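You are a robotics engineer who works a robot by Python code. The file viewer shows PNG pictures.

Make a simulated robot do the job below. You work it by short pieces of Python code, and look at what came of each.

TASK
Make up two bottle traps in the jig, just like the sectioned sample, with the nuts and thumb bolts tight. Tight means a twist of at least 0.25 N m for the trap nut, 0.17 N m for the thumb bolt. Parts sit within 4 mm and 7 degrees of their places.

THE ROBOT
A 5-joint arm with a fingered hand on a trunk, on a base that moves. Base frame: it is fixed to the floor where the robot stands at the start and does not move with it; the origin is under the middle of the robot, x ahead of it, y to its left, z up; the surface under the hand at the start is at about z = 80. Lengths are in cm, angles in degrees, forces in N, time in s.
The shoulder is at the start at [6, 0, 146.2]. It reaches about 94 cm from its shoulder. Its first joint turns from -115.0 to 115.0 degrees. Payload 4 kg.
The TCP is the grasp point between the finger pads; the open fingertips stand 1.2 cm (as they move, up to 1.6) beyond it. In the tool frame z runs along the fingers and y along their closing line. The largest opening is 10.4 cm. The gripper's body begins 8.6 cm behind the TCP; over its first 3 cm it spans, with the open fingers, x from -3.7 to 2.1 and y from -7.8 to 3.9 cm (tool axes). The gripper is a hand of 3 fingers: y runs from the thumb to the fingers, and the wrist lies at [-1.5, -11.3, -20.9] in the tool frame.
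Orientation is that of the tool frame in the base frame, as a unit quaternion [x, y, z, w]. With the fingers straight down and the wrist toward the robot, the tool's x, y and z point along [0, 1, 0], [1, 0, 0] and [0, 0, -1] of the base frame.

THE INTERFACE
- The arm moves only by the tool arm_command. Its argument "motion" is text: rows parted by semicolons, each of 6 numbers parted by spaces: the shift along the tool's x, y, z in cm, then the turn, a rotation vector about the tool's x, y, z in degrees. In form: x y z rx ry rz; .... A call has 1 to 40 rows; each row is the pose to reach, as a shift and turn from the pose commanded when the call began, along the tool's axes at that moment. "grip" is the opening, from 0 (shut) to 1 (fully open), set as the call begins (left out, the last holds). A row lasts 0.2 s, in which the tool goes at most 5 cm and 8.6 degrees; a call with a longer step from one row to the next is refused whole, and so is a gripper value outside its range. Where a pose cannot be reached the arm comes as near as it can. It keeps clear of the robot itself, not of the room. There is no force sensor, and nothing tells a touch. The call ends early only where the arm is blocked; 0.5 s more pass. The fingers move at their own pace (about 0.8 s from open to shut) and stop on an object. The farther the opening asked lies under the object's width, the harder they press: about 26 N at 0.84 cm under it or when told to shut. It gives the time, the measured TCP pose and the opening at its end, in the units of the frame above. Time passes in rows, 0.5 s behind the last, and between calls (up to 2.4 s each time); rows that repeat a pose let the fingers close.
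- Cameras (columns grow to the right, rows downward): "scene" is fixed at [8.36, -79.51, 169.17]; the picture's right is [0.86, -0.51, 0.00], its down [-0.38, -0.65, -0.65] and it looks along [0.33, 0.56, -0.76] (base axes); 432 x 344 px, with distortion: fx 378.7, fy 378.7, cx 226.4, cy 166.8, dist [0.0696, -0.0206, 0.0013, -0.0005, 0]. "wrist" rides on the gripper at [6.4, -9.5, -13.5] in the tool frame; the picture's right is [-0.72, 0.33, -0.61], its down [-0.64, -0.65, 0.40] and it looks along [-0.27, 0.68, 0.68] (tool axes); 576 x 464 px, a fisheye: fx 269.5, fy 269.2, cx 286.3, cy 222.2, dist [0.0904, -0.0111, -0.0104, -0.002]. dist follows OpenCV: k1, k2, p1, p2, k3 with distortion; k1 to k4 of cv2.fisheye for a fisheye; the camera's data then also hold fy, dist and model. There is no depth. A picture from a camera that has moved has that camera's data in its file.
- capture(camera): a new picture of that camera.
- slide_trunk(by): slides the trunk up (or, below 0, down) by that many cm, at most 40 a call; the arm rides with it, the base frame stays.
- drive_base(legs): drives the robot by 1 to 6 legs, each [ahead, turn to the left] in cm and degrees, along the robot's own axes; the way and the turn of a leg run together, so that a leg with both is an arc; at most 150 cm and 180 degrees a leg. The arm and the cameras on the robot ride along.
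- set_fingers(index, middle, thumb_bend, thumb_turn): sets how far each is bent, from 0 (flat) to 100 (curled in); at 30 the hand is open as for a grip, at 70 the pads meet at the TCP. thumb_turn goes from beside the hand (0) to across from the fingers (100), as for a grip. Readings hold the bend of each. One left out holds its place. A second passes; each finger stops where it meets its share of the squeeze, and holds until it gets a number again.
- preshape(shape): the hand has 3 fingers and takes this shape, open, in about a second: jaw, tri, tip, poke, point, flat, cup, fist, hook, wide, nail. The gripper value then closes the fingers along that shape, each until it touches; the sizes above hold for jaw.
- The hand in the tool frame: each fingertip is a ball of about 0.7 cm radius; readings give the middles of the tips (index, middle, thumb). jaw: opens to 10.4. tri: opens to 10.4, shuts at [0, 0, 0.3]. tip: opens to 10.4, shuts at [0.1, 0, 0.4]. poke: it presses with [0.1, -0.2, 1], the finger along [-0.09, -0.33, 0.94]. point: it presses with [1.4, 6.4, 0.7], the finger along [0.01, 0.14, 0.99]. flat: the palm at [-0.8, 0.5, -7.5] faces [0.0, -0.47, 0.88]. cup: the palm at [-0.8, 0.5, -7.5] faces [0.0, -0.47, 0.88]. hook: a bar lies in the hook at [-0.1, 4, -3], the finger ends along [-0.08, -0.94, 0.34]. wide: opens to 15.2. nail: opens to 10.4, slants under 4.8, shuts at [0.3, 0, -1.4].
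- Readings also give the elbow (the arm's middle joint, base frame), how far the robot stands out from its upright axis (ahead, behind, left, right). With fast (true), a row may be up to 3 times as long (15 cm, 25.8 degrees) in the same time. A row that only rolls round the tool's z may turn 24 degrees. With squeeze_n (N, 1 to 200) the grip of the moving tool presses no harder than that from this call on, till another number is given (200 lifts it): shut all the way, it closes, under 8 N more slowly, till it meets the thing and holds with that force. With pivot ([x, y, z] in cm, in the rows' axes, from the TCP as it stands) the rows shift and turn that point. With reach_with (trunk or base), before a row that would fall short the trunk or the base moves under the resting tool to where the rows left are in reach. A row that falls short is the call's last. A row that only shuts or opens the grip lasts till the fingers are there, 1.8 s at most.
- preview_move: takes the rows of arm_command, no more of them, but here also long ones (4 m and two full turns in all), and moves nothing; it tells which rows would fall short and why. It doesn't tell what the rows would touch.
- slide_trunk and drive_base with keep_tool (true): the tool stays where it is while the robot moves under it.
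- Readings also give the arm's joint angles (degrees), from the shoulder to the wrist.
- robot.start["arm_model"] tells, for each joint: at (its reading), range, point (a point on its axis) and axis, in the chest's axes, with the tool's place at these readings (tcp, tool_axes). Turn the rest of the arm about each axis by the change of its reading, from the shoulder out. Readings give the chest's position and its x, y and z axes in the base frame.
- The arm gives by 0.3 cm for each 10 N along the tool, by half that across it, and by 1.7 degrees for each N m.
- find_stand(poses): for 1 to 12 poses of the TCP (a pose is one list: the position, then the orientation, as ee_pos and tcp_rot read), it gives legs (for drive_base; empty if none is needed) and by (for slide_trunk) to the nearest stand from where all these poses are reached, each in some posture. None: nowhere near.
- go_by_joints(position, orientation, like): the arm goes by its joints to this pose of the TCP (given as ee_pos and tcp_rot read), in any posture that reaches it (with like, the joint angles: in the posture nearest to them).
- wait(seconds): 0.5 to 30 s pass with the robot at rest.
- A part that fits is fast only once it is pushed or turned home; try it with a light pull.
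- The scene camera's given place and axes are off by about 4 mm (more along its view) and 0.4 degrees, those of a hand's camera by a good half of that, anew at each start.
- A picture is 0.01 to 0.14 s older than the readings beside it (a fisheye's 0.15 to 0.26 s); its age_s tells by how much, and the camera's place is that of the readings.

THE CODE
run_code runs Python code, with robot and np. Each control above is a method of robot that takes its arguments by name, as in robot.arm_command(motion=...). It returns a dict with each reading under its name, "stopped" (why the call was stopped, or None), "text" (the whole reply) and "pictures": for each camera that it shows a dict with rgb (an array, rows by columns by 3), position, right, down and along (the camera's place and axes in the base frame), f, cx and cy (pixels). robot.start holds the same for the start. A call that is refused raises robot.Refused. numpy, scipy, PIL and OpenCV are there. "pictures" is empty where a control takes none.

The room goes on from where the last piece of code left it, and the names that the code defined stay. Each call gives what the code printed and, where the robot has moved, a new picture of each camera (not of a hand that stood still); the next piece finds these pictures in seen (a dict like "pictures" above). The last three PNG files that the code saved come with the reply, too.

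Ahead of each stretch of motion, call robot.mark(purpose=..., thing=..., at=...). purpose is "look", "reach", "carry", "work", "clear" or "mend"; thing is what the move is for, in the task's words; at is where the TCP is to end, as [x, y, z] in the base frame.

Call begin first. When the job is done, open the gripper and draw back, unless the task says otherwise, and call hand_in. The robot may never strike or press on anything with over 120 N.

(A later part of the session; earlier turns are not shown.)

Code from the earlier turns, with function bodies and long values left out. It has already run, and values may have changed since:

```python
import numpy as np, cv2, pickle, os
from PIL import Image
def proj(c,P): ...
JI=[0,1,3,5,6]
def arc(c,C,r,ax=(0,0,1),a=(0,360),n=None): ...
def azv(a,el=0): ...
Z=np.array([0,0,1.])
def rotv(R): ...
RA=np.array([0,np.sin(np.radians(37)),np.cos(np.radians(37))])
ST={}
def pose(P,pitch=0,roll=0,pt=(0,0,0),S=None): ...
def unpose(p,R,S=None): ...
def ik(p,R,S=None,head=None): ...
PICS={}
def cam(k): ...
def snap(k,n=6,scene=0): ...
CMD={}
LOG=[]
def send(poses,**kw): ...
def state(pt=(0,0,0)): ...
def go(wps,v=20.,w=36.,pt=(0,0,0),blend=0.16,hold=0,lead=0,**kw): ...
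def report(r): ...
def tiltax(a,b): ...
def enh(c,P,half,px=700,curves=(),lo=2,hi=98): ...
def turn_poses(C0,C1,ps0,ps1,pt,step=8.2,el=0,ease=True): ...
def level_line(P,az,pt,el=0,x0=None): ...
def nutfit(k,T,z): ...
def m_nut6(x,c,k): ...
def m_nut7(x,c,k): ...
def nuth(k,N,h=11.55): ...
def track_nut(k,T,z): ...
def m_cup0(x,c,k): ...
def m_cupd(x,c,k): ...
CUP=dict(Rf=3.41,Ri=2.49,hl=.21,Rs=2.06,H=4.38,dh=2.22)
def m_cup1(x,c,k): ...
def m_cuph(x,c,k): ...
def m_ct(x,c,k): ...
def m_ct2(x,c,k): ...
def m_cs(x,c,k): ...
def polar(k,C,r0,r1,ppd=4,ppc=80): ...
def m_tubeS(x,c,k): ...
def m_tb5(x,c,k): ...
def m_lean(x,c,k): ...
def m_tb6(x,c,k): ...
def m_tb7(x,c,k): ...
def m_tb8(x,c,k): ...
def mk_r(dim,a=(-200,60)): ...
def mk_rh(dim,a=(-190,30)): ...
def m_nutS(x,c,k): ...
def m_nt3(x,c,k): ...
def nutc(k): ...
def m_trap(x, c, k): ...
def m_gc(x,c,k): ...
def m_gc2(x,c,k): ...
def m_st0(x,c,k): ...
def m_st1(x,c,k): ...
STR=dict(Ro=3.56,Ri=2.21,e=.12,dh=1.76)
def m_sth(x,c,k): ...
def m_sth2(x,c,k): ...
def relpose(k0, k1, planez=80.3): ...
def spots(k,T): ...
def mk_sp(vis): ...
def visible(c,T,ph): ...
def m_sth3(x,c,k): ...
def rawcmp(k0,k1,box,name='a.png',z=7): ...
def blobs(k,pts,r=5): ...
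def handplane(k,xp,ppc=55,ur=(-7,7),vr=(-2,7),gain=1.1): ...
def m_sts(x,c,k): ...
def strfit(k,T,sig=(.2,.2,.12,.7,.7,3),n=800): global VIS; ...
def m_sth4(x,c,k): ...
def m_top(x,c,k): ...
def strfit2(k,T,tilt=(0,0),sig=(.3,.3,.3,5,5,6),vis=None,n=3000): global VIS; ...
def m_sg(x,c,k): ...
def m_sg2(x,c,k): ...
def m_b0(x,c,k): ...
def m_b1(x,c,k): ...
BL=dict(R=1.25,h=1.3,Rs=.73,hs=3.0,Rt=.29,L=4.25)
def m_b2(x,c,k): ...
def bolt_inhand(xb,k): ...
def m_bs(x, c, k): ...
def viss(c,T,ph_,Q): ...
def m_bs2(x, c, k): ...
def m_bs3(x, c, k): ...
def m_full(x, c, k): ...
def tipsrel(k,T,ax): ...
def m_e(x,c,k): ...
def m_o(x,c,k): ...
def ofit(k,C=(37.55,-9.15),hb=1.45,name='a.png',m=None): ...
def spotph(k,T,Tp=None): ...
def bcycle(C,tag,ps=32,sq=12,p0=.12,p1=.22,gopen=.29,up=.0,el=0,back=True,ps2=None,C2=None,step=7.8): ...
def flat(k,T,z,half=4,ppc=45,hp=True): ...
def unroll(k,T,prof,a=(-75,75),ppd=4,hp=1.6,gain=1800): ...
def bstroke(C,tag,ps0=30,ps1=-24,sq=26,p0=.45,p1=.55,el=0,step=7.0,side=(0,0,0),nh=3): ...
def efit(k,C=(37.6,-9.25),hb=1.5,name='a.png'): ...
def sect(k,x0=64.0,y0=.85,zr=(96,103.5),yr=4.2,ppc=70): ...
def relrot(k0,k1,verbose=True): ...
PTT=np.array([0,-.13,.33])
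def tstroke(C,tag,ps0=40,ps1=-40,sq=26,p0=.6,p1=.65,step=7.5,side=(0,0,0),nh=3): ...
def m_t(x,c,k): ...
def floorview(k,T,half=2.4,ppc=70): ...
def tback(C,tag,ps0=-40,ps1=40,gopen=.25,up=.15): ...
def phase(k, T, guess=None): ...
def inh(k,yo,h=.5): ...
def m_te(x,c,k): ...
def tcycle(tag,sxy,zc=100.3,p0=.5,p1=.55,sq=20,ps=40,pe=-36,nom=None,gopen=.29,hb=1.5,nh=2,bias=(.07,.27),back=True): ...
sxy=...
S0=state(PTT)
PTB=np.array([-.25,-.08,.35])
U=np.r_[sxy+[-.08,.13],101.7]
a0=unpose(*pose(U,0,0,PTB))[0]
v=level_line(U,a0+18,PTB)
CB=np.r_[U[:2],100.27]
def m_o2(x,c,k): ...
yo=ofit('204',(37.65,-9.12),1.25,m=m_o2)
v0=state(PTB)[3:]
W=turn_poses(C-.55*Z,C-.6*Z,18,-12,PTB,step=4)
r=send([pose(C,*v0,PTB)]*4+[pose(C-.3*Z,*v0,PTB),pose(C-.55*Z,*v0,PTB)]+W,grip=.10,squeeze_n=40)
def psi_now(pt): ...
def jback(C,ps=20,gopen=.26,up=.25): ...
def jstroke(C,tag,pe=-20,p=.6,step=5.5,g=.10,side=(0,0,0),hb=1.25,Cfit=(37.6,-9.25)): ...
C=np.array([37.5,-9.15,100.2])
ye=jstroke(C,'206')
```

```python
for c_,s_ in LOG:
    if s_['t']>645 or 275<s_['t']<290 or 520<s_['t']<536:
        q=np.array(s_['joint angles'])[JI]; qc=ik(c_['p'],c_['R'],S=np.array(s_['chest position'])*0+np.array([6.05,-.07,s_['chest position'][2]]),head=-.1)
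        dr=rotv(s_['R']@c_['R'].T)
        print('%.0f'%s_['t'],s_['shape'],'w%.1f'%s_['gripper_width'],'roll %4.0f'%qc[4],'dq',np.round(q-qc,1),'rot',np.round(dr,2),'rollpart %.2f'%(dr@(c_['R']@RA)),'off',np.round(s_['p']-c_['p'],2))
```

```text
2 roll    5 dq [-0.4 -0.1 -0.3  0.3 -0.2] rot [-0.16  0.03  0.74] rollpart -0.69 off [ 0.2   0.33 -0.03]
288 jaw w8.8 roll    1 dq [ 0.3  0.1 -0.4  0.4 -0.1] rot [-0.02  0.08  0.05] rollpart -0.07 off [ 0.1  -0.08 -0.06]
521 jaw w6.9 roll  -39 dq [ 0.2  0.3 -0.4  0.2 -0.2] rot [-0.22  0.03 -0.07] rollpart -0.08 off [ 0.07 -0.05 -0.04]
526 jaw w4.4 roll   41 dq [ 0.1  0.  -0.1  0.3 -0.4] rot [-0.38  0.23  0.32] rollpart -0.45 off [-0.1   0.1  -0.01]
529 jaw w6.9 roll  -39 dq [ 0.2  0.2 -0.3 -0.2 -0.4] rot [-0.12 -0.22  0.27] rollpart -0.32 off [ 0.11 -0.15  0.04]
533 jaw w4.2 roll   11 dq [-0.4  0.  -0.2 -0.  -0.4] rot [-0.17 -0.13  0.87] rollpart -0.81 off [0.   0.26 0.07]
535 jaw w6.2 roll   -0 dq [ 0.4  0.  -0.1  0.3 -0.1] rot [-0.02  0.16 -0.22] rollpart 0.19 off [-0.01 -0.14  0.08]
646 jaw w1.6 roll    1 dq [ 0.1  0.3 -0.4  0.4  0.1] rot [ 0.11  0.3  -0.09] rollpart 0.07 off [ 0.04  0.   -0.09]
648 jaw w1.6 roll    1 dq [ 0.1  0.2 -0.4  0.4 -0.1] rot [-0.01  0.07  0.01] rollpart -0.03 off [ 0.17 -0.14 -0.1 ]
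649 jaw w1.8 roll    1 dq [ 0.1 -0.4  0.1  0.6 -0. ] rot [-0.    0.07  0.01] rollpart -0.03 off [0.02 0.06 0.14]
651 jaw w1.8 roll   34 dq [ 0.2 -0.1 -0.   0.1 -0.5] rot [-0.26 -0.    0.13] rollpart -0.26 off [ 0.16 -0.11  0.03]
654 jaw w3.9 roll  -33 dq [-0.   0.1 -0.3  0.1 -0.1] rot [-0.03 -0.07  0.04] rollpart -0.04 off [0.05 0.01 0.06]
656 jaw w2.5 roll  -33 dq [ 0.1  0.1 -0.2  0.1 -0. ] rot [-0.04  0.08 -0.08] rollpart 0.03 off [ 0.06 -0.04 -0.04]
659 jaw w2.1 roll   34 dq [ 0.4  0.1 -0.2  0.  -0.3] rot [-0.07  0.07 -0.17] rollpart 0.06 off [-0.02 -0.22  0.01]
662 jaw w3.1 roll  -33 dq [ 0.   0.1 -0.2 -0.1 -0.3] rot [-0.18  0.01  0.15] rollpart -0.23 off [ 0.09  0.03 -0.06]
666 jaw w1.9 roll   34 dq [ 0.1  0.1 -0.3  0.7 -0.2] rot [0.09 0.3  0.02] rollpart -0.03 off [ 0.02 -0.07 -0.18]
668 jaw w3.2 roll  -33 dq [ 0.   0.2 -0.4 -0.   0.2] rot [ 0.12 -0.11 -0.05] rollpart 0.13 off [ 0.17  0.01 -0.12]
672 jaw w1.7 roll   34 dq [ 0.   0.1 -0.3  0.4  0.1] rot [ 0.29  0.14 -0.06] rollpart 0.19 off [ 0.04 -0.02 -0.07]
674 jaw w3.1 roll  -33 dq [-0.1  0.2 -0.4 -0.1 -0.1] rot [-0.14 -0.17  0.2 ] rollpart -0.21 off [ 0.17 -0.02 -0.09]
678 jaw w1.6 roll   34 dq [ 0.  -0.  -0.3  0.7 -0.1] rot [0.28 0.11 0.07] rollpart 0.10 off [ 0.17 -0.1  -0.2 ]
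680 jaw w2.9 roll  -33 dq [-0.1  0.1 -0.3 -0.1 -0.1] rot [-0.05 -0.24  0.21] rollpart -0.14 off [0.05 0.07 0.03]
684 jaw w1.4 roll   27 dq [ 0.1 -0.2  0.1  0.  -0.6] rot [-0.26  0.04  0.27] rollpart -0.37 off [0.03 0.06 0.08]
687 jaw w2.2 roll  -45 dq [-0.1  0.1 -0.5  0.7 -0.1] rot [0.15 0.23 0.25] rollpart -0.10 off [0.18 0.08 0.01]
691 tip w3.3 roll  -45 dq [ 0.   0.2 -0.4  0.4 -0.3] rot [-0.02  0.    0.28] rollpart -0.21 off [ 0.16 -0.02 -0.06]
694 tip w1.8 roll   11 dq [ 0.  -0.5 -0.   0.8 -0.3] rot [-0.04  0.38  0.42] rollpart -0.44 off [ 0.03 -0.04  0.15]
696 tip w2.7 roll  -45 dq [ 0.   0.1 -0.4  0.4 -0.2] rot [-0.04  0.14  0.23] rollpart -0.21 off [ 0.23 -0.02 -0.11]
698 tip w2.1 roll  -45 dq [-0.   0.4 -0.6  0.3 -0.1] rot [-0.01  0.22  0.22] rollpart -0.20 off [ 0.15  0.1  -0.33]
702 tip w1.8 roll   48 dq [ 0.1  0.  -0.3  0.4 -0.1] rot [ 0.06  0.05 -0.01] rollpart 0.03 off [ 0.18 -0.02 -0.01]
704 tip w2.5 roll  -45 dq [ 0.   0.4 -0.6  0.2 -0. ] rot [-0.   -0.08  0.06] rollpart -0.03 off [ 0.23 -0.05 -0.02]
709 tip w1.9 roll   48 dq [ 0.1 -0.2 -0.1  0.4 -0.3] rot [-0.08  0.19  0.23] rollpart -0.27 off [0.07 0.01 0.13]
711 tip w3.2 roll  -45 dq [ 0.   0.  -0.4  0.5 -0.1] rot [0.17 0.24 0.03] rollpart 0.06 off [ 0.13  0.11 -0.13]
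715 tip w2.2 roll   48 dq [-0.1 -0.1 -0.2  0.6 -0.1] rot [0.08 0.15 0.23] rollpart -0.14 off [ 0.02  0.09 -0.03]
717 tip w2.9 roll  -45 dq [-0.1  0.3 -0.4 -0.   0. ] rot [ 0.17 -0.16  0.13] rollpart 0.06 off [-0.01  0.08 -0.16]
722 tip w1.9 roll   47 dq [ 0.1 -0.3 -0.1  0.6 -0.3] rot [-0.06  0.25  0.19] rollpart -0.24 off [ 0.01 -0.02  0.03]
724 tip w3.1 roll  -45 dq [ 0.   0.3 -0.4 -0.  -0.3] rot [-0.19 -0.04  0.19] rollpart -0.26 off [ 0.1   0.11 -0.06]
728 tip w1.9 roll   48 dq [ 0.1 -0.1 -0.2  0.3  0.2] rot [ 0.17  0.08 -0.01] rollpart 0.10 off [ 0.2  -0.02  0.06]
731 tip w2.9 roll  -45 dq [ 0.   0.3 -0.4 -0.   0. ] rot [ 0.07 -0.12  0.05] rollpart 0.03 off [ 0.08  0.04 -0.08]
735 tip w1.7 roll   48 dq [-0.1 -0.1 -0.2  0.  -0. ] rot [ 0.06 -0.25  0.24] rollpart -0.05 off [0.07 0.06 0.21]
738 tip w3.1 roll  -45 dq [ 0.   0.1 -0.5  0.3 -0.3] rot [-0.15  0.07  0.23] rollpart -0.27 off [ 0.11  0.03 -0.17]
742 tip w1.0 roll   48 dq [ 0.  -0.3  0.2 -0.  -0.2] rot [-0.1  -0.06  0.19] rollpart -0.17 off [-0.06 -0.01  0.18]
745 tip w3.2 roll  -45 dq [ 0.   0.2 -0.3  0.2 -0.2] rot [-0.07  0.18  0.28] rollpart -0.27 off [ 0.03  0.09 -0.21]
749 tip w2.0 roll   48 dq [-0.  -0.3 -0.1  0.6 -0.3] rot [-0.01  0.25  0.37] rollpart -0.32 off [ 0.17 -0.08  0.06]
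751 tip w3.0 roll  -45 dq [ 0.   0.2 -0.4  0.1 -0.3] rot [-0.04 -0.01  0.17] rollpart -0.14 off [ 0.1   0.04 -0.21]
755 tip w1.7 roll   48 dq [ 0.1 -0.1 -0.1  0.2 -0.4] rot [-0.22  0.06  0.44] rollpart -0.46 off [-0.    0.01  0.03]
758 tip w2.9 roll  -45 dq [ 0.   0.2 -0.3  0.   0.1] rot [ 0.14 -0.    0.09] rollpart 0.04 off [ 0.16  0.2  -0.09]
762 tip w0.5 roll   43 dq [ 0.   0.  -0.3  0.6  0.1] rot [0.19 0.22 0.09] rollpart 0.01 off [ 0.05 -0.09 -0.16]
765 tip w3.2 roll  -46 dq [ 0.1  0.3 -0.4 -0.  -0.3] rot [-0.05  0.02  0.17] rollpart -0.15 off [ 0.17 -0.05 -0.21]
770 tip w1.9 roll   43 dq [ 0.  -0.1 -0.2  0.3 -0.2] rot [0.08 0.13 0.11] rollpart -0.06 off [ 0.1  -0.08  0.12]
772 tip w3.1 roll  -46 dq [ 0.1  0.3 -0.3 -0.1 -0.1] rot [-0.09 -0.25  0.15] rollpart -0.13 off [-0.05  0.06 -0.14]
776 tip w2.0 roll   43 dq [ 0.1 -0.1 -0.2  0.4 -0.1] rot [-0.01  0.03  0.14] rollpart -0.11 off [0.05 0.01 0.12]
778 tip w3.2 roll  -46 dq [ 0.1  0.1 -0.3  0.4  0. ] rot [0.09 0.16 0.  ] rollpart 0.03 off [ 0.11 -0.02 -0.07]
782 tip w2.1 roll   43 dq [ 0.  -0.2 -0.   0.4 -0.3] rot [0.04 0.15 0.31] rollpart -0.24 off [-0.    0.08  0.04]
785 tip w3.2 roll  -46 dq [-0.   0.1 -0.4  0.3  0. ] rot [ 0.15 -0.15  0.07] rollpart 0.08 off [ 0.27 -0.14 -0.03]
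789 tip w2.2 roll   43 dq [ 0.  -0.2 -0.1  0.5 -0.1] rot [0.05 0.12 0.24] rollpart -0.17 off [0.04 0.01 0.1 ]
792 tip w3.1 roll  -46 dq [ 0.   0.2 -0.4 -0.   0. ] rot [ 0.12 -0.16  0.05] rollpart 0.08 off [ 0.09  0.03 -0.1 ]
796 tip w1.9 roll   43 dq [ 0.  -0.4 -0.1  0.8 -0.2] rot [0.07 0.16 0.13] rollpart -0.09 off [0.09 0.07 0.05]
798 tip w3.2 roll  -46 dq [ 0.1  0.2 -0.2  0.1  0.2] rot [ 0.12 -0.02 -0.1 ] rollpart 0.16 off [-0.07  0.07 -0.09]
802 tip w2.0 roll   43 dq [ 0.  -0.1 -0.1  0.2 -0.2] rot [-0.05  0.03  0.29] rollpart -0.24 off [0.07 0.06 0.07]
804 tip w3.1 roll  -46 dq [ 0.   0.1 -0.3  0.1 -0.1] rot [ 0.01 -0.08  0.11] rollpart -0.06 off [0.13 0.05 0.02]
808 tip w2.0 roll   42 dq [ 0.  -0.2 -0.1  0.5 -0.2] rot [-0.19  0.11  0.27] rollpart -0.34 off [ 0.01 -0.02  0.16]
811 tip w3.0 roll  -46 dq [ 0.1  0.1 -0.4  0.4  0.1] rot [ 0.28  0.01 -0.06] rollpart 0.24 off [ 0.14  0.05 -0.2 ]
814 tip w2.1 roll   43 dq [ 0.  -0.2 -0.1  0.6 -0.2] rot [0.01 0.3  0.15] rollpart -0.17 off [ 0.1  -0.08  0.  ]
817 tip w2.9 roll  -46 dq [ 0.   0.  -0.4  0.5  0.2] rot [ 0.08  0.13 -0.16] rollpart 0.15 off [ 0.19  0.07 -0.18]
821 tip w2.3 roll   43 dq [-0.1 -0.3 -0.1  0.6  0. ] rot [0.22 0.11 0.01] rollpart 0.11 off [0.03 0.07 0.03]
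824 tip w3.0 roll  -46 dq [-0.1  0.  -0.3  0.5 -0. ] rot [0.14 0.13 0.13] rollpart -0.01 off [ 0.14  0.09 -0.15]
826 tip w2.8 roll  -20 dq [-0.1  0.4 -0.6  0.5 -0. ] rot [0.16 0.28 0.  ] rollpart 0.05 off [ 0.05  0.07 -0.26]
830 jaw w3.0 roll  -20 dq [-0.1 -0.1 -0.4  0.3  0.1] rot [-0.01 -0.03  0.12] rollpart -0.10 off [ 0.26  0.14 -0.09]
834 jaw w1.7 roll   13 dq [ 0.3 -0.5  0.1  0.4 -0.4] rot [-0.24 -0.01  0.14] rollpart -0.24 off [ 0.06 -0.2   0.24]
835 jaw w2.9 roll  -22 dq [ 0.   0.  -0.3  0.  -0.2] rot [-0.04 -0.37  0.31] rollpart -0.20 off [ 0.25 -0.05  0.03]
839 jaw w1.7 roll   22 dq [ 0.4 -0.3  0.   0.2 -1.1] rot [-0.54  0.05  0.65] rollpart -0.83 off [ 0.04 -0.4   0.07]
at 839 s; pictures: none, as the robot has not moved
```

```python
def showlog(t0,t1,closed=None):
  for c_,s_ in LOG:
    if t0<s_['t']<t1 and (closed is None or s_['gripper_width']<closed):
        q=np.array(s_['joint angles'])[JI]; qc=ik(c_['p'],c_['R'],S=np.array([6.05,-.07,s_['chest position'][2]]),head=-.1)
        dr=rotv(s_['R']@c_['R'].T); ft=np.array(s_['fingertips'])
        print('%.0f'%s_['t'],'w%.1f'%s_['gripper_width'],'z %.2f'%c_['p'][2],'roll %4.0f'%qc[4],'dq',np.round(q-qc,1),'rz %.2f'%dr[2],'off',np.round(s_['p']-c_['p'],2),'x',ft[:,0],'y',ft[:,1])
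showlog(155,292,5.5); print(); showlog(420,548,5.5)
print([(k,round(PICS[k]['st']['t'])) for k in PICS if 'st' in PICS[k] and not k.startswith('s') and (250<PICS[k]['st']['t']<292 or 500<PICS[k]['st']['t']<550)])
```

```text
156 w4.4 z 91.49 roll   39 dq [ 0.2  0.1 -0.2 -0.2  0.1] rz -0.03 off [-0.04 -0.11  0.04] x [ 0.77 -1.17  0.08] y [ 2.65  2.62 -3.39]
165 w4.5 z 91.31 roll   34 dq [ 0.1 -0.4  0.1  0.2 -0.3] rz 0.33 off [0.   0.05 0.18] x [ 0.58 -1.06  0.19] y [ 2.72  2.7  -3.39]
172 w4.5 z 91.56 roll   34 dq [ 0.1 -0.3  0.   0.2 -0. ] rz 0.12 off [ 0.1  -0.01  0.13] x [ 0.56 -1.09  0.  ] y [ 2.81  2.8  -3.45]
179 w4.5 z 91.48 roll   34 dq [ 0.2 -0.1  0.1 -0.2 -0.2] rz 0.29 off [-0.06  0.    0.15] x [ 0.66 -1.19  0.08] y [ 2.74  2.82 -3.34]
186 w4.6 z 91.59 roll   34 dq [ 0.1 -0.3 -0.   0.6 -0.2] rz 0.27 off [0.   0.04 0.02] x [ 0.63 -1.17  0.15] y [ 2.92  2.84 -3.27]
194 w4.5 z 91.54 roll   34 dq [ 0.1 -0.1 -0.1  0.2 -0.1] rz 0.12 off [0.09 0.09 0.09] x [ 0.56 -1.12 -0.02] y [ 2.79  2.81 -3.44]
201 w4.4 z 91.49 roll   34 dq [ 0.2 -0.2 -0.1  0.4 -0.4] rz 0.35 off [ 0.08 -0.01  0.05] x [ 0.61 -1.12  0.03] y [ 2.71  2.77 -3.49]
208 w4.5 z 91.64 roll   34 dq [ 0.1  0.2 -0.2 -0.1  0.1] rz -0.03 off [ 0.01  0.13 -0.11] x [ 0.73 -1.04  0.02] y [ 2.76  2.84 -3.44]
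215 w4.5 z 91.59 roll   34 dq [ 0.2 -0.2 -0.1  0.6  0.1] rz -0.10 off [ 0.01 -0.05  0.08] x [ 0.69 -1.19 -0.08] y [ 2.73  2.68 -3.38]
222 w4.4 z 91.64 roll   34 dq [ 0.2 -0.1 -0.2  0.5 -0. ] rz 0.11 off [ 0.11  0.03 -0.01] x [ 0.61 -1.06  0.09] y [ 2.78  2.71 -3.43]
229 w4.5 z 91.56 roll   34 dq [ 0.3 -0.1 -0.2  0.6 -0.2] rz 0.12 off [-0.08 -0.21 -0.02] x [ 0.61 -1.1   0.14] y [ 2.7   2.65 -3.48]
236 w4.5 z 91.56 roll   34 dq [ 0.2  0.  -0.2  0.1 -0.3] rz 0.22 off [ 0.15 -0.02  0.1 ] x [ 0.63 -1.22  0.06] y [ 2.65  2.68 -3.5 ]
244 w4.4 z 91.51 roll   34 dq [ 0.2 -0.  -0.2  0.1 -0.2] rz 0.06 off [ 0.06  0.   -0.05] x [ 0.65 -1.09 -0.05] y [ 2.8   2.7  -3.44]
250 w4.5 z 91.46 roll   34 dq [ 0.2 -0.  -0.2  0.1 -0. ] rz -0.05 off [ 0.06 -0.07  0.02] x [ 0.59 -1.14  0.12] y [ 2.84  2.66 -3.45]
258 w4.3 z 91.46 roll   34 dq [ 0.3 -0.2 -0.   0.4 -0.1] rz -0.12 off [ 0.   -0.06 -0.02] x [ 0.63 -1.11  0.02] y [ 2.77  2.63 -3.42]
265 w4.4 z 91.46 roll   34 dq [ 0.3 -0.  -0.1 -0.1 -0.3] rz 0.15 off [-0.05 -0.05  0.16] x [ 0.59 -1.09 -0.01] y [ 2.7   2.62 -3.46]
272 w4.4 z 91.46 roll   34 dq [-0.1 -0.1 -0.2  0.2  0.1] rz 0.12 off [0.03 0.03 0.08] x [ 0.56 -1.12  0.03] y [ 2.61  2.67 -3.38]
279 w4.5 z 91.46 roll   34 dq [-0.2 -0.2 -0.2  0.2 -0. ] rz 0.43 off [0.32 0.22 0.05] x [ 0.8  -1.14  0.02] y [ 2.55  2.95 -3.42]
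286 w4.2 z 91.49 roll    5 dq [-0.4 -0.1 -0.3  0.3 -0.2] rz 0.74 off [ 0.2   0.33 -0.03] x [ 0.63 -1.21  0.3 ] y [ 2.59  2.79 -3.27]

420 w4.4 z 91.90 roll   41 dq [ 0.2 -0.   0.  -0.  -0.2] rz -0.02 off [-0.06  0.02  0.06] x [ 0.63 -1.22  0.03] y [ 2.94  2.78 -3.32]
428 w4.4 z 91.85 roll   41 dq [ 0.4  0.1 -0.3  0.1  0.1] rz -0.40 off [ 0.06 -0.15 -0.09] x [ 0.68 -1.06  0.08] y [ 2.57  2.7  -3.53]
435 w4.5 z 91.79 roll   41 dq [ 0.3  0.  -0.2  0.3 -0.2] rz -0.10 off [ 0.    0.01 -0.01] x [ 0.63 -1.24  0.01] y [ 2.67  2.6  -3.45]
442 w4.4 z 91.73 roll   41 dq [ 0.2  0.  -0.2  0.3  0. ] rz -0.11 off [-0.12 -0.05 -0.12] x [ 0.59 -1.07  0.03] y [ 2.78  2.56 -3.35]
450 w4.5 z 91.71 roll   41 dq [ 0.2  0.1 -0.2  0.3 -0.1] rz -0.01 off [ 0.01  0.03 -0.11] x [ 0.65 -1.17  0.06] y [ 2.86  2.7  -3.32]
458 w4.5 z 91.67 roll   41 dq [ 0.2  0.1 -0.3  0.3 -0.2] rz -0.00 off [-0.12 -0.16 -0.13] x [ 0.57 -1.07 -0.04] y [ 2.82  2.86 -3.38]
465 w4.4 z 91.62 roll   41 dq [ 0.3  0.  -0.1  0.1 -0.2] rz -0.01 off [ 0.13 -0.07  0.03] x [ 0.61 -1.2   0.08] y [ 2.66  2.65 -3.36]
473 w4.5 z 91.58 roll   41 dq [ 0.2  0.2 -0.3  0.1 -0. ] rz -0.27 off [ 0.   -0.04  0.05] x [ 0.58 -1.15  0.  ] y [ 2.81  2.88 -3.42]
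481 w4.6 z 91.51 roll   41 dq [ 0.2  0.2 -0.3  0.4  0.1] rz -0.18 off [-0.15 -0.01 -0.09] x [ 0.57 -1.15  0.01] y [ 2.89  2.81 -3.28]
488 w4.5 z 91.47 roll   41 dq [ 0.3  0.3 -0.2 -0.2 -0.1] rz 0.03 off [-0.08 -0.01 -0.04] x [ 0.54 -1.16  0.18] y [ 2.95  2.87 -3.32]
496 w4.4 z 91.43 roll   41 dq [ 0.3  0.  -0.1  0.2 -0.2] rz -0.07 off [-0.02 -0.12  0.01] x [ 0.59 -1.04  0.  ] y [ 2.85  2.86 -3.4 ]
503 w4.5 z 91.38 roll   41 dq [ 0.1  0.1 -0.2  0.2 -0. ] rz -0.05 off [-0.1  -0.05 -0.07] x [ 0.65 -1.14 -0.05] y [ 2.91  2.71 -3.35]
511 w4.5 z 91.33 roll   41 dq [ 0.1  0.1 -0.2  0.2  0.1] rz -0.06 off [-0.1  -0.05 -0.05] x [ 0.57 -1.09 -0.07] y [ 2.94  2.8  -3.34]
518 w4.4 z 91.37 roll   41 dq [ 0.4  0.1 -0.1  0.1 -0. ] rz -0.27 off [-0.09 -0.01  0.01] x [ 0.57 -1.08  0.11] y [ 2.9   2.81 -3.29]
526 w4.4 z 91.43 roll   41 dq [ 0.1  0.  -0.1  0.3 -0.4] rz 0.32 off [-0.1   0.1  -0.01] x [ 0.76 -1.13 -0.07] y [ 2.82  2.92 -3.2 ]
533 w4.2 z 91.44 roll   11 dq [-0.4  0.  -0.2 -0.  -0.4] rz 0.87 off [0.   0.26 0.07] x [ 0.71 -1.11 -0.32] y [ 2.71  3.1  -3.28]
538 w1.6 z 94.65 roll   -0 dq [ 0.3  0.  -0.1  0.3  0. ] rz -0.22 off [-0.14 -0.06 -0.02] x [ 0.62 -1.15  0.12] y [ 1.02  1.78 -1.79]
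540 w1.6 z 95.15 roll    0 dq [ 0.4  0.3 -0.3  0.3 -0. ] rz -0.25 off [ 0.12 -0.05 -0.04] x [ 0.62 -1.15  0.05] y [ 1.02  1.78 -1.78]
544 w4.6 z 91.58 roll    0 dq [ 0.3  0.  -0.2  0.4 -0.3] rz 0.17 off [-0.14 -0.06  0.01] x [ 0.55 -1.08  0.02] y [ 3.    2.74 -3.29]
545 w4.5 z 91.13 roll    0 dq [ 0.4 -0.5  0.4  0.3 -0. ] rz -0.34 off [ 0.03 -0.09  0.22] x [ 0.46 -1.05  0.02] y [ 2.92  2.7  -3.29]
[('62e', 250), ('62', 253), ('63e', 258), ('63', 260), ('64e', 265), ('64', 268), ('65e', 272), ('65', 275), ('66e', 279), ('66', 282), ('67e', 286), ('121e', 503), ('121', 506), ('122e', 511), ('122', 514), ('123e', 518), ('123', 521), ('124e', 526), ('124', 529), ('125e', 533), ('126', 535), ('127', 538), ('128', 540), ('129', 545), ('130', 548)]
at 839 s; pictures: none, as the robot has not moved
```

```python
print([(k,round(PICS[k]['st']['t'])) for k in PICS if 'st' in PICS[k] and not k.startswith('s') and (284<PICS[k]['st']['t']<345)])
def grid(ks,P,half,px,n):
    ims=[]
    for k in ks:
        im=np.ascontiguousarray(enh(cam(k),P,half,px)[1]); cv2.putText(im,k,(5,20),0,.7,(255,255,0),2); ims.append(im)
    while len(ims)%n: ims.append(ims[0]*0)
    return np.vstack([np.hstack(ims[i:i+n]) for i in range(0,len(ims),n)])
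Image.fromarray(grid(['64','65','66','66e','67e','67' if '67' in PICS else '68'],[37.62,-9.12,91],4.5,500,3)).save('a.png')
Image.fromarray(grid(['122','123','124','124e','125e','126'],[37.65,10.88,91],4.5,500,3)).save('b.png')
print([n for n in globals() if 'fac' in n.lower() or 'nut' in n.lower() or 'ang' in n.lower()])
```

```text
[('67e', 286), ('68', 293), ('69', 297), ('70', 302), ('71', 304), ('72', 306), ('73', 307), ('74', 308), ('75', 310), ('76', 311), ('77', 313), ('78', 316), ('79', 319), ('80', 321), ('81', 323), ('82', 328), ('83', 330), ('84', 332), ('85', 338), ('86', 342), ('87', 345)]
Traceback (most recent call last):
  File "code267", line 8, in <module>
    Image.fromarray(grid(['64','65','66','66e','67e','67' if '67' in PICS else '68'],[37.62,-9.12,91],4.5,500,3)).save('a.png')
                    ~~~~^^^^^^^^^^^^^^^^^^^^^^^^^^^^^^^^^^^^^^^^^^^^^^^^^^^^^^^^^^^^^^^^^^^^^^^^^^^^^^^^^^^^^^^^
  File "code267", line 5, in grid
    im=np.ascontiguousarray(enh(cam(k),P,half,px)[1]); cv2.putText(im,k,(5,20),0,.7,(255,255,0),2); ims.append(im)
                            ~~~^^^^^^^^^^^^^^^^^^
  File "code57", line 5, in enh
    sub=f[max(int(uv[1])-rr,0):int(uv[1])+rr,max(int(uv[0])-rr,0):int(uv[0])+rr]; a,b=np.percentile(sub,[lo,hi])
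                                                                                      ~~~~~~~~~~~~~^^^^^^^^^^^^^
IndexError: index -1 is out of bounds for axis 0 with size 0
at 839 s; pictures: none, as the robot has not moved
```

```python
Image.fromarray(grid(['64','65','66','65e','66e','67e'],[37.62,-9.12,91],4.5,500,3)).save('a.png')
Image.fromarray(grid(['122','123','124','124e','125e','126'],[37.65,10.88,91],4.5,500,3)).save('b.png')
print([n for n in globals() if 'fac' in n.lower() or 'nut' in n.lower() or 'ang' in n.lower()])
```

```text
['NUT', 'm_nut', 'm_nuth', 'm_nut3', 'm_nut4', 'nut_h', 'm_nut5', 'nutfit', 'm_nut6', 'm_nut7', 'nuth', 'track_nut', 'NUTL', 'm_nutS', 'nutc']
at 839 s; pictures: a.png, b.png
```

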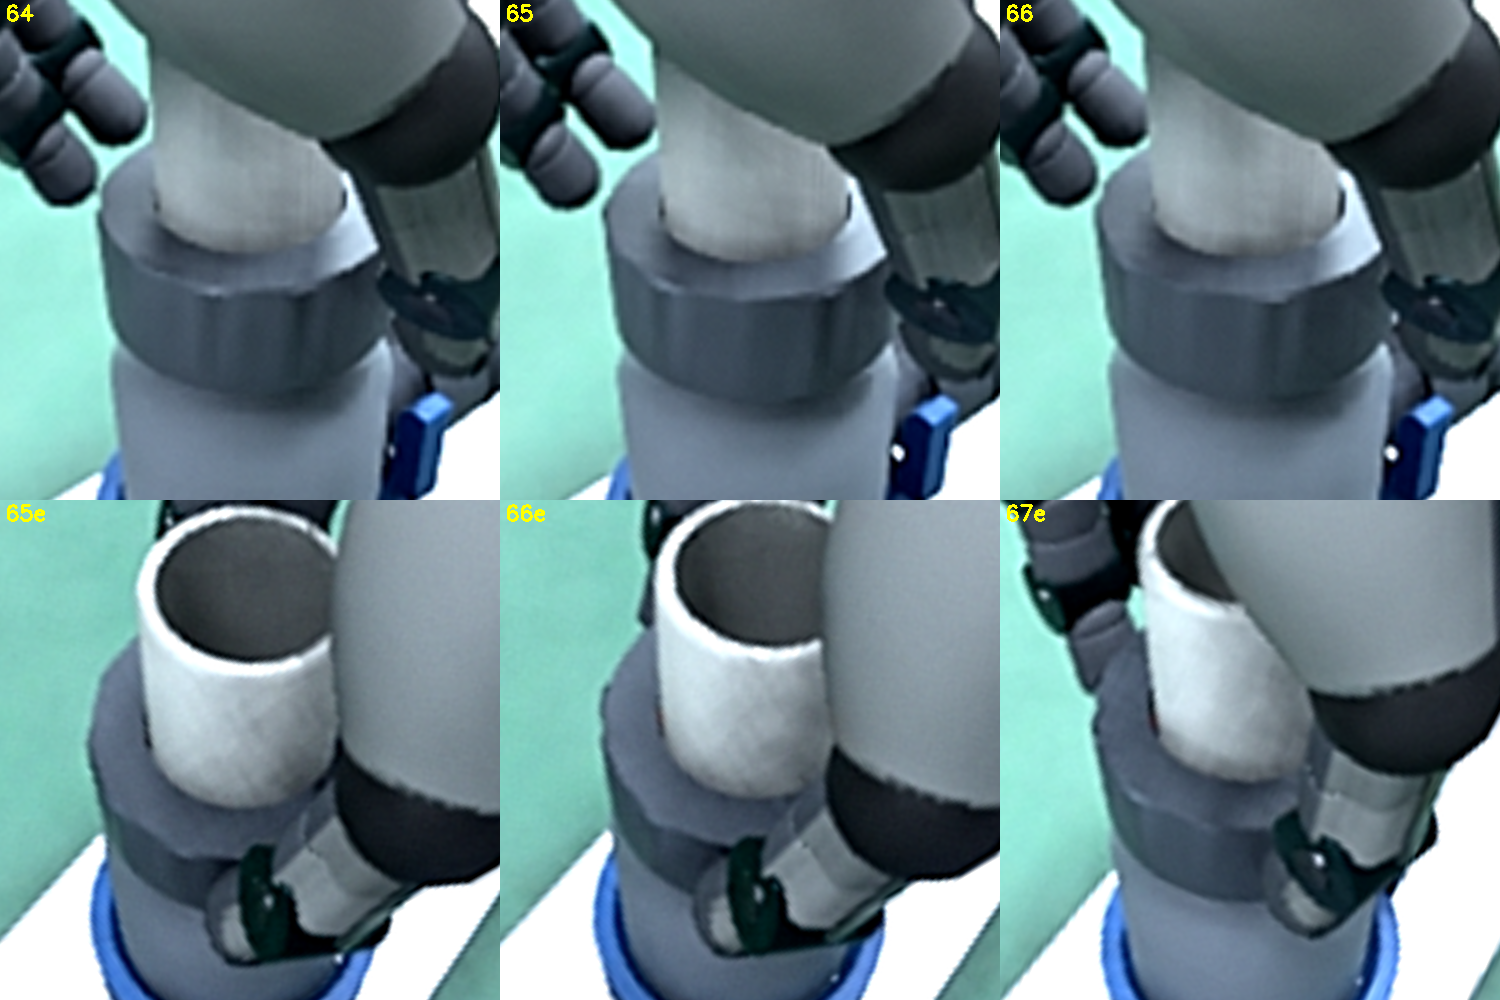

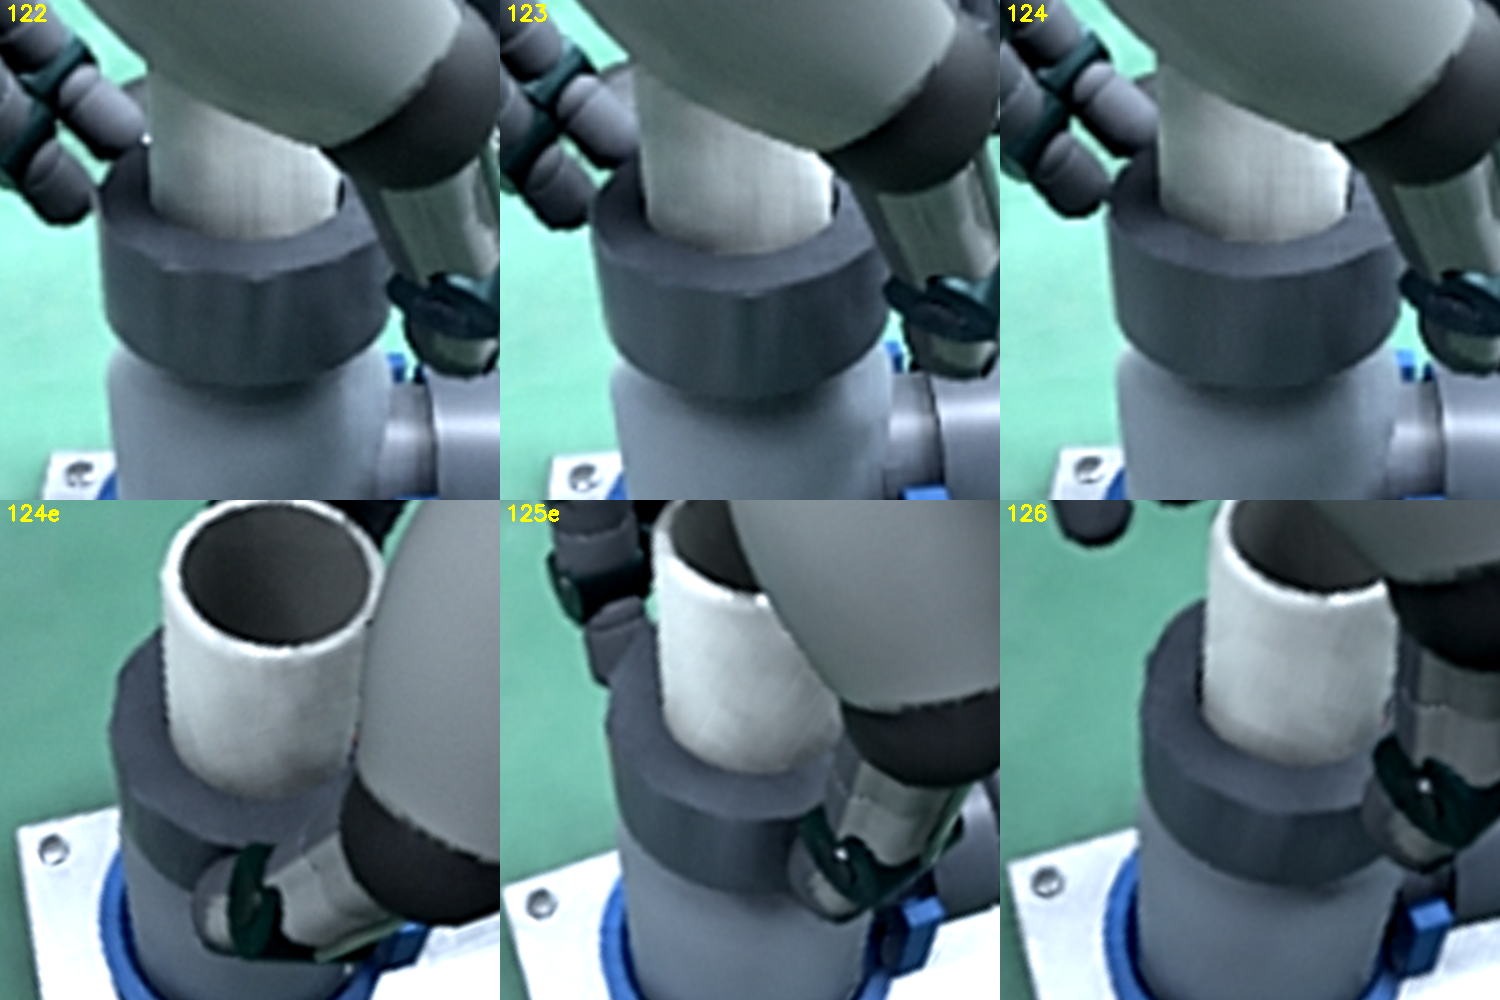

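```python
ims=[]
for k in ('126','127','128','130'):
    a=np.ascontiguousarray(enh(cam(k),[37.65,10.88,91],7,380)[1]); cv2.putText(a,k,(5,20),0,.7,(255,255,0),2)
    b=enh(cam('s'+k),[37.65,10.88,90],8,380)[1] if 's'+k in PICS else a*0
    ims.append(np.vstack([a,b]))
Image.fromarray(np.hstack(ims)).save('a.png')
```

```text
at 839 s; pictures: a.png
```

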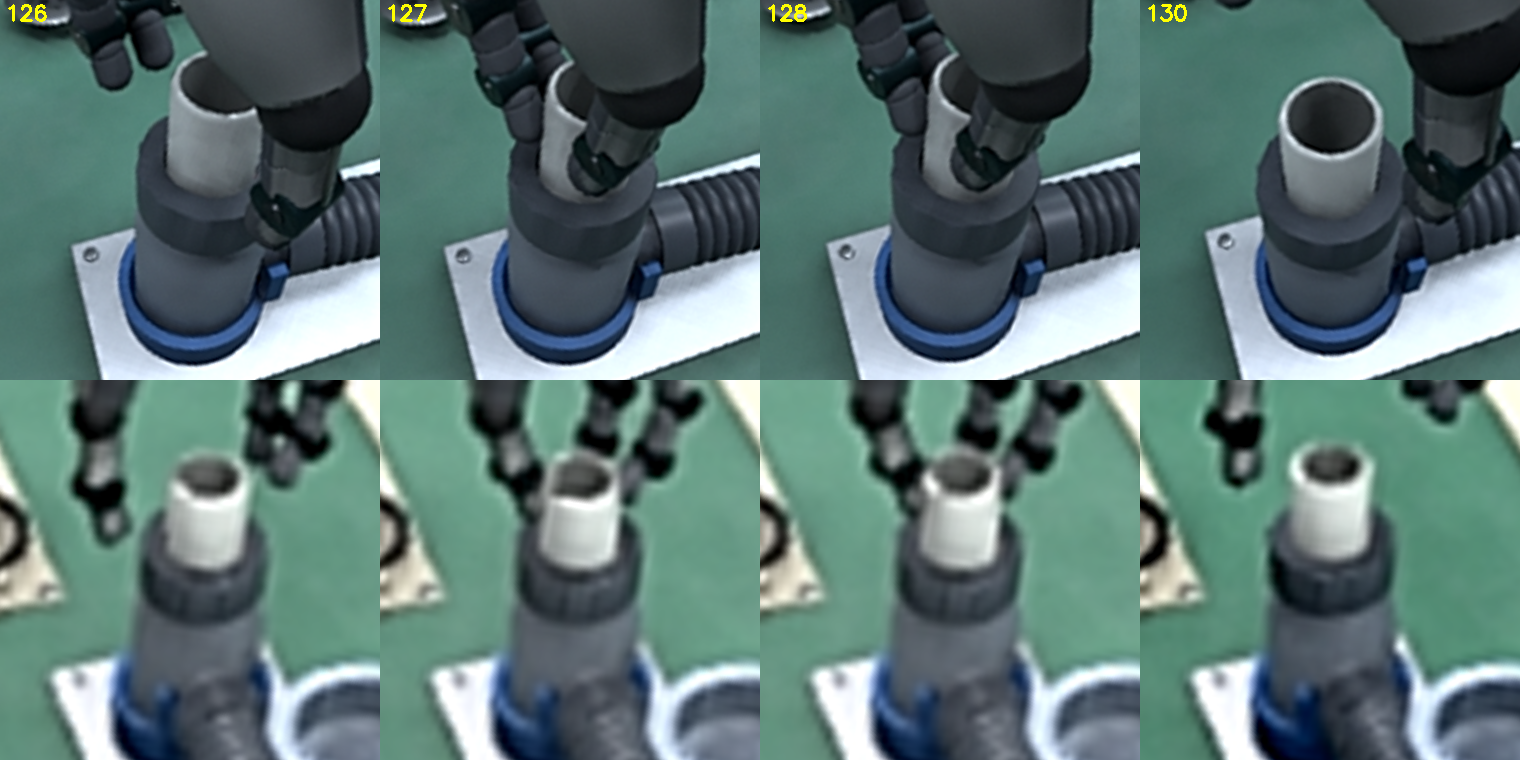

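```python
def headview(k,y_,ppc=130,half=1.8,dz=0.,lo=1,hi=99):
    c=cam(k); T=y_[:3]+tiltax(y_[3],y_[4])*y_[5]+[y_[6],y_[7],dz]; u=np.arange(-half,half,1/ppc); X,Y=np.meshgrid(u,u)
    P=np.stack([T[0]-Y.ravel(),T[1]-X.ravel(),np.full(X.size,T[2])],1); uv=proj(c,P).astype(np.float32).reshape(X.shape+(2,))
    f=c['f32']; f=f+1.2*(f-cv2.GaussianBlur(f,(0,0),1.0)); g=(f[...,0]*.6+f[...,1]*.4).astype(np.float32); im=cv2.remap(g,uv[...,0],uv[...,1],cv2.INTER_CUBIC)
    m=np.hypot(X,Y)<1.5; a,b=np.percentile(im[m],[lo,hi]); im=np.clip((im-a)/(b-a),0,1)**.8*255; im=np.ascontiguousarray(np.stack([im]*3,-1).astype(np.uint8)); o=half*ppc
    for a in range(0,360,10):
        d=azv(a); p=lambda r_:(int(o-d[1]*r_*ppc),int(o-d[0]*r_*ppc))
        cv2.line(im,p(.85),p(.95) if a%30 else p(1.05),(255,0,255),1)
        if a%30==0: cv2.putText(im,str(a),(p(.65)[0]-12,p(.65)[1]+4),0,.4,(255,0,0),1)
    cv2.putText(im,k,(5,20),0,.7,(255,255,0),2); return im
FITS={'204':yo,'206':ye}
FITS['205']=np.array([37.525,-9.39,99.251,-.024,-1.016,1.266,-.014,.055,.034,-.14])
FITS['203']=np.array([37.736,-9.117,99.248,-.091,.455,1.209,.089,-.143,-.105,-.15])
FITS['174']=np.array([37.552,-9.453,99.273,-.351,-.77,1.494,-.104,-.051,.041,-.156])
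FITS['182']=np.array([37.919,-8.941,99.262,.067,-.387,1.488,-.015,.064,.041,-.159])
ims=[headview(k,FITS[k]) for k in ('174','182','203','204','205','206')]
Image.fromarray(np.vstack([np.hstack(ims[i:i+3]) for i in (0,3)])).save('a.png')
```

```text
at 839 s; pictures: a.png
```

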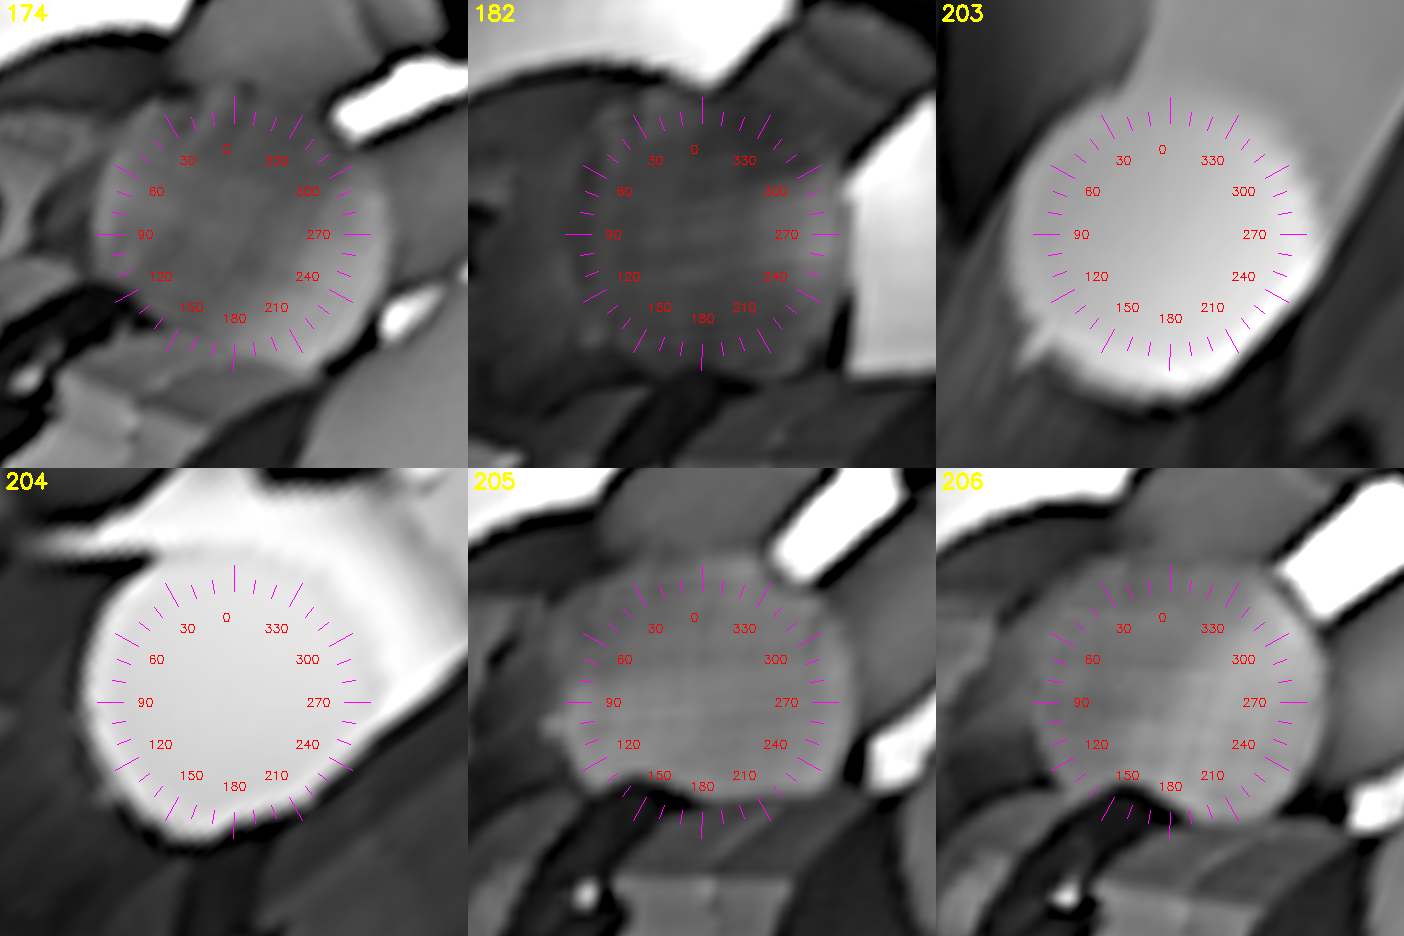

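```python
C=np.array([37.55,-9.1,100.25])
jback(C,ps=22,gopen=.28)
snap('207',16,scene=12)
yo=ofit('207',(37.65,-9.12),1.2,m=m_o2,name=None); FITS['207']=yo; print(phase('207',yo),'in hand',inh('207',yo,.35),'scene',yo[:2]+yo[8:])
def sideview(k,y_,a=(60,200),ppd=5,gain=500):
    c=cam(k); T=y_[:3]+tiltax(y_[3],y_[4])*y_[5]+[y_[6],y_[7],0]; A=np.radians(np.arange(a[0],a[1],1/ppd)); h=np.arange(.35,-1.6,-1/110)[:,None]
    P=np.stack([T[0]+1.22*np.cos(A)+0*h,T[1]+1.22*np.sin(A)+0*h,T[2]+h+0*A],-1); uv=proj(c,P.reshape(-1,3)).astype(np.float32).reshape(P.shape[:2]+(2,))
    f=c['f32']; f=f+1.0*(f-cv2.GaussianBlur(f,(0,0),1.0)); g=np.log(np.clip(f[...,0]*.6+f[...,1]*.4,1,None)+2).astype(np.float32); im=cv2.remap(g,uv[...,0],uv[...,1],cv2.INTER_CUBIC)
    im=im-cv2.GaussianBlur(im,(0,0),sigmaX=45,sigmaY=1); im=np.ascontiguousarray(np.stack([np.clip(im*gain+128,0,255)]*3,-1).astype(np.uint8))
    for t in range(a[0],a[1],10):
        X=int((t-a[0])*ppd); cv2.line(im,(X,0),(X,8),(255,0,255),1); cv2.putText(im,str(t),(X-12,20),0,.4,(255,0,0),1)
    cv2.putText(im,k,(5,45),0,.7,(255,255,0),2); return im
Image.fromarray(np.vstack([sideview(k,FITS[k]) for k in ('203','204','207')])).save('a.png')
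Image.fromarray(np.hstack([enh(cam(k),FITS[k][:3]+.6*Z,2.2,600)[1] for k in ('204','207')])).save('b.png')
```

```text
t 841.0 stop=None p [ 37.87  -8.59 100.63] off [0.26 0.17 0.11] rot [-0.   -0.22  0.3 ] w 3.09 bend [59.0, 59.0, 58.0, 100.0] tips [[0.65, 2.25, 0.33], [-1.14, 2.05, 0.43], [0.01, -2.26, 0.3]]
fit [37.613, -8.739, 99.167, -0.018, -0.268, 1.132, 0.131, -0.081, 0.023, -0.132] sd [0.03, 0.02, 0.05, 0.33, 0.34, 0.05, 0.05, 0.04, 0.05, 0.07] med px [[0.2, 0.35, 0.4, 0.26, 0.48], [0.37, 0.13, 0.11, 0.15]]
  index height 0.98 radius 2.61
  middle height 1.36 radius 2.55
  thumb height 1.16 radius 1.99
(42, 0.82) in hand [-0.04 -0.14  0.72] scene [37.64 -8.87]
at 841 s; pictures: scene, wrist, a.png, b.png
```

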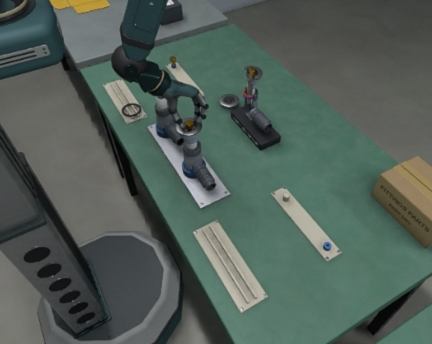

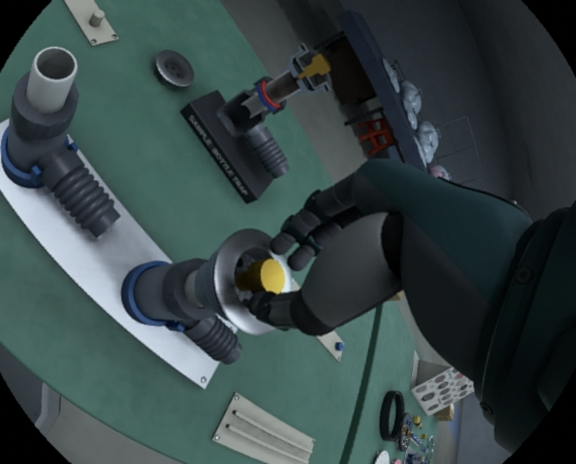

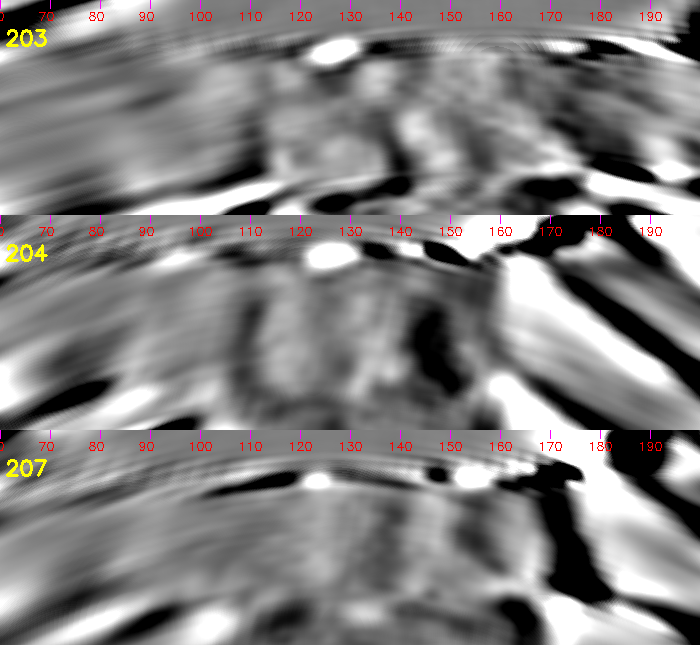

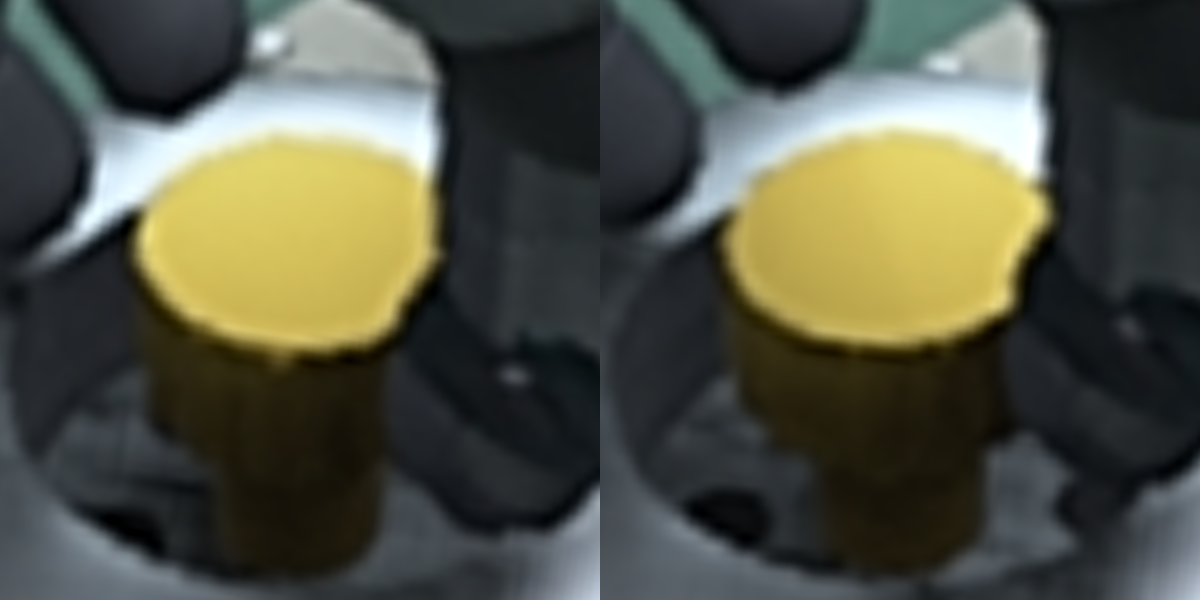

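```python
def jstroke(Ca,Cb,tag,pe=-23,p=.6,step=5.5,g=.07,hb=1.25,Cfit=(37.6,-9.25),nh=4):
    v0=state(PTB)[3:]; Ca=np.array(Ca,float); Cb=np.array(Cb,float); D=Cb-(p-.05)*Z-Ca
    W=turn_poses(Cb-(p-.05)*Z,Cb-p*Z,psi_now(PTB),pe,PTB,step=step); ns=max(2,int(np.linalg.norm(D)/.35)+1)
    r=send([pose(Ca,*v0,PTB)]*nh+[pose(Ca+D*(i+1)/ns,*v0,PTB) for i in range(ns)]+W,grip=g,squeeze_n=40)
    snap(tag,10,scene=12)
    ye=ofit(tag,Cfit,hb,m=m_t); FITS[tag]=ye; print('==',tag,phase(tag,ye),'in hand',inh(tag,ye,.45),'scene',ye[:2]+ye[8:]); showlog(ST['t']-.1,9999)
    Image.fromarray(floorview(tag,ye[:3],ppc=110)).save('b.png'); return ye
ye=jstroke([37.5,-8.95,100.08],[37.55,-9.05,100.08],'208')
```

```text
t 844.9 stop=None p [ 37.64  -9.28 100.06] off [-0.06 -0.28  0.17] rot [-0.53  0.17  0.4 ] w 1.86 bend [65.0, 67.0, 64.0, 100.0] tips [[0.58, 1.5, 0.27], [-1.09, 1.29, 0.21], [0.05, -1.08, 0.15]]
fit [37.978, -9.585, 99.312, 0.023, -1.344, 1.157, 0.026, -0.05, 0.103, -0.062] sd [0.03, 0.02, 0.06, 0.58, 0.68, 0.07, 0.04, 0.04, 0.05, 0.07] med px [[0.26, 0.1, 0.26, 0.42], [0.37, 0.14, 0.17, 0.43]]
  index height 0.66 radius 1.22
  middle height 0.29 radius 1.29
  thumb height 0.59 radius 1.55
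== 208 (36, 0.97) in hand [-0.05  0.52  0.03] scene [38.08 -9.65]
845 w1.9 z 99.89 roll   26 dq [ 0.4 -0.4 -0.   0.3 -0.9] rz 0.40 off [-0.06 -0.28  0.17] x [ 0.58 -1.09  0.05] y [ 1.5   1.29 -1.08]
at 845 s; pictures: scene, wrist, a.png, b.png
```

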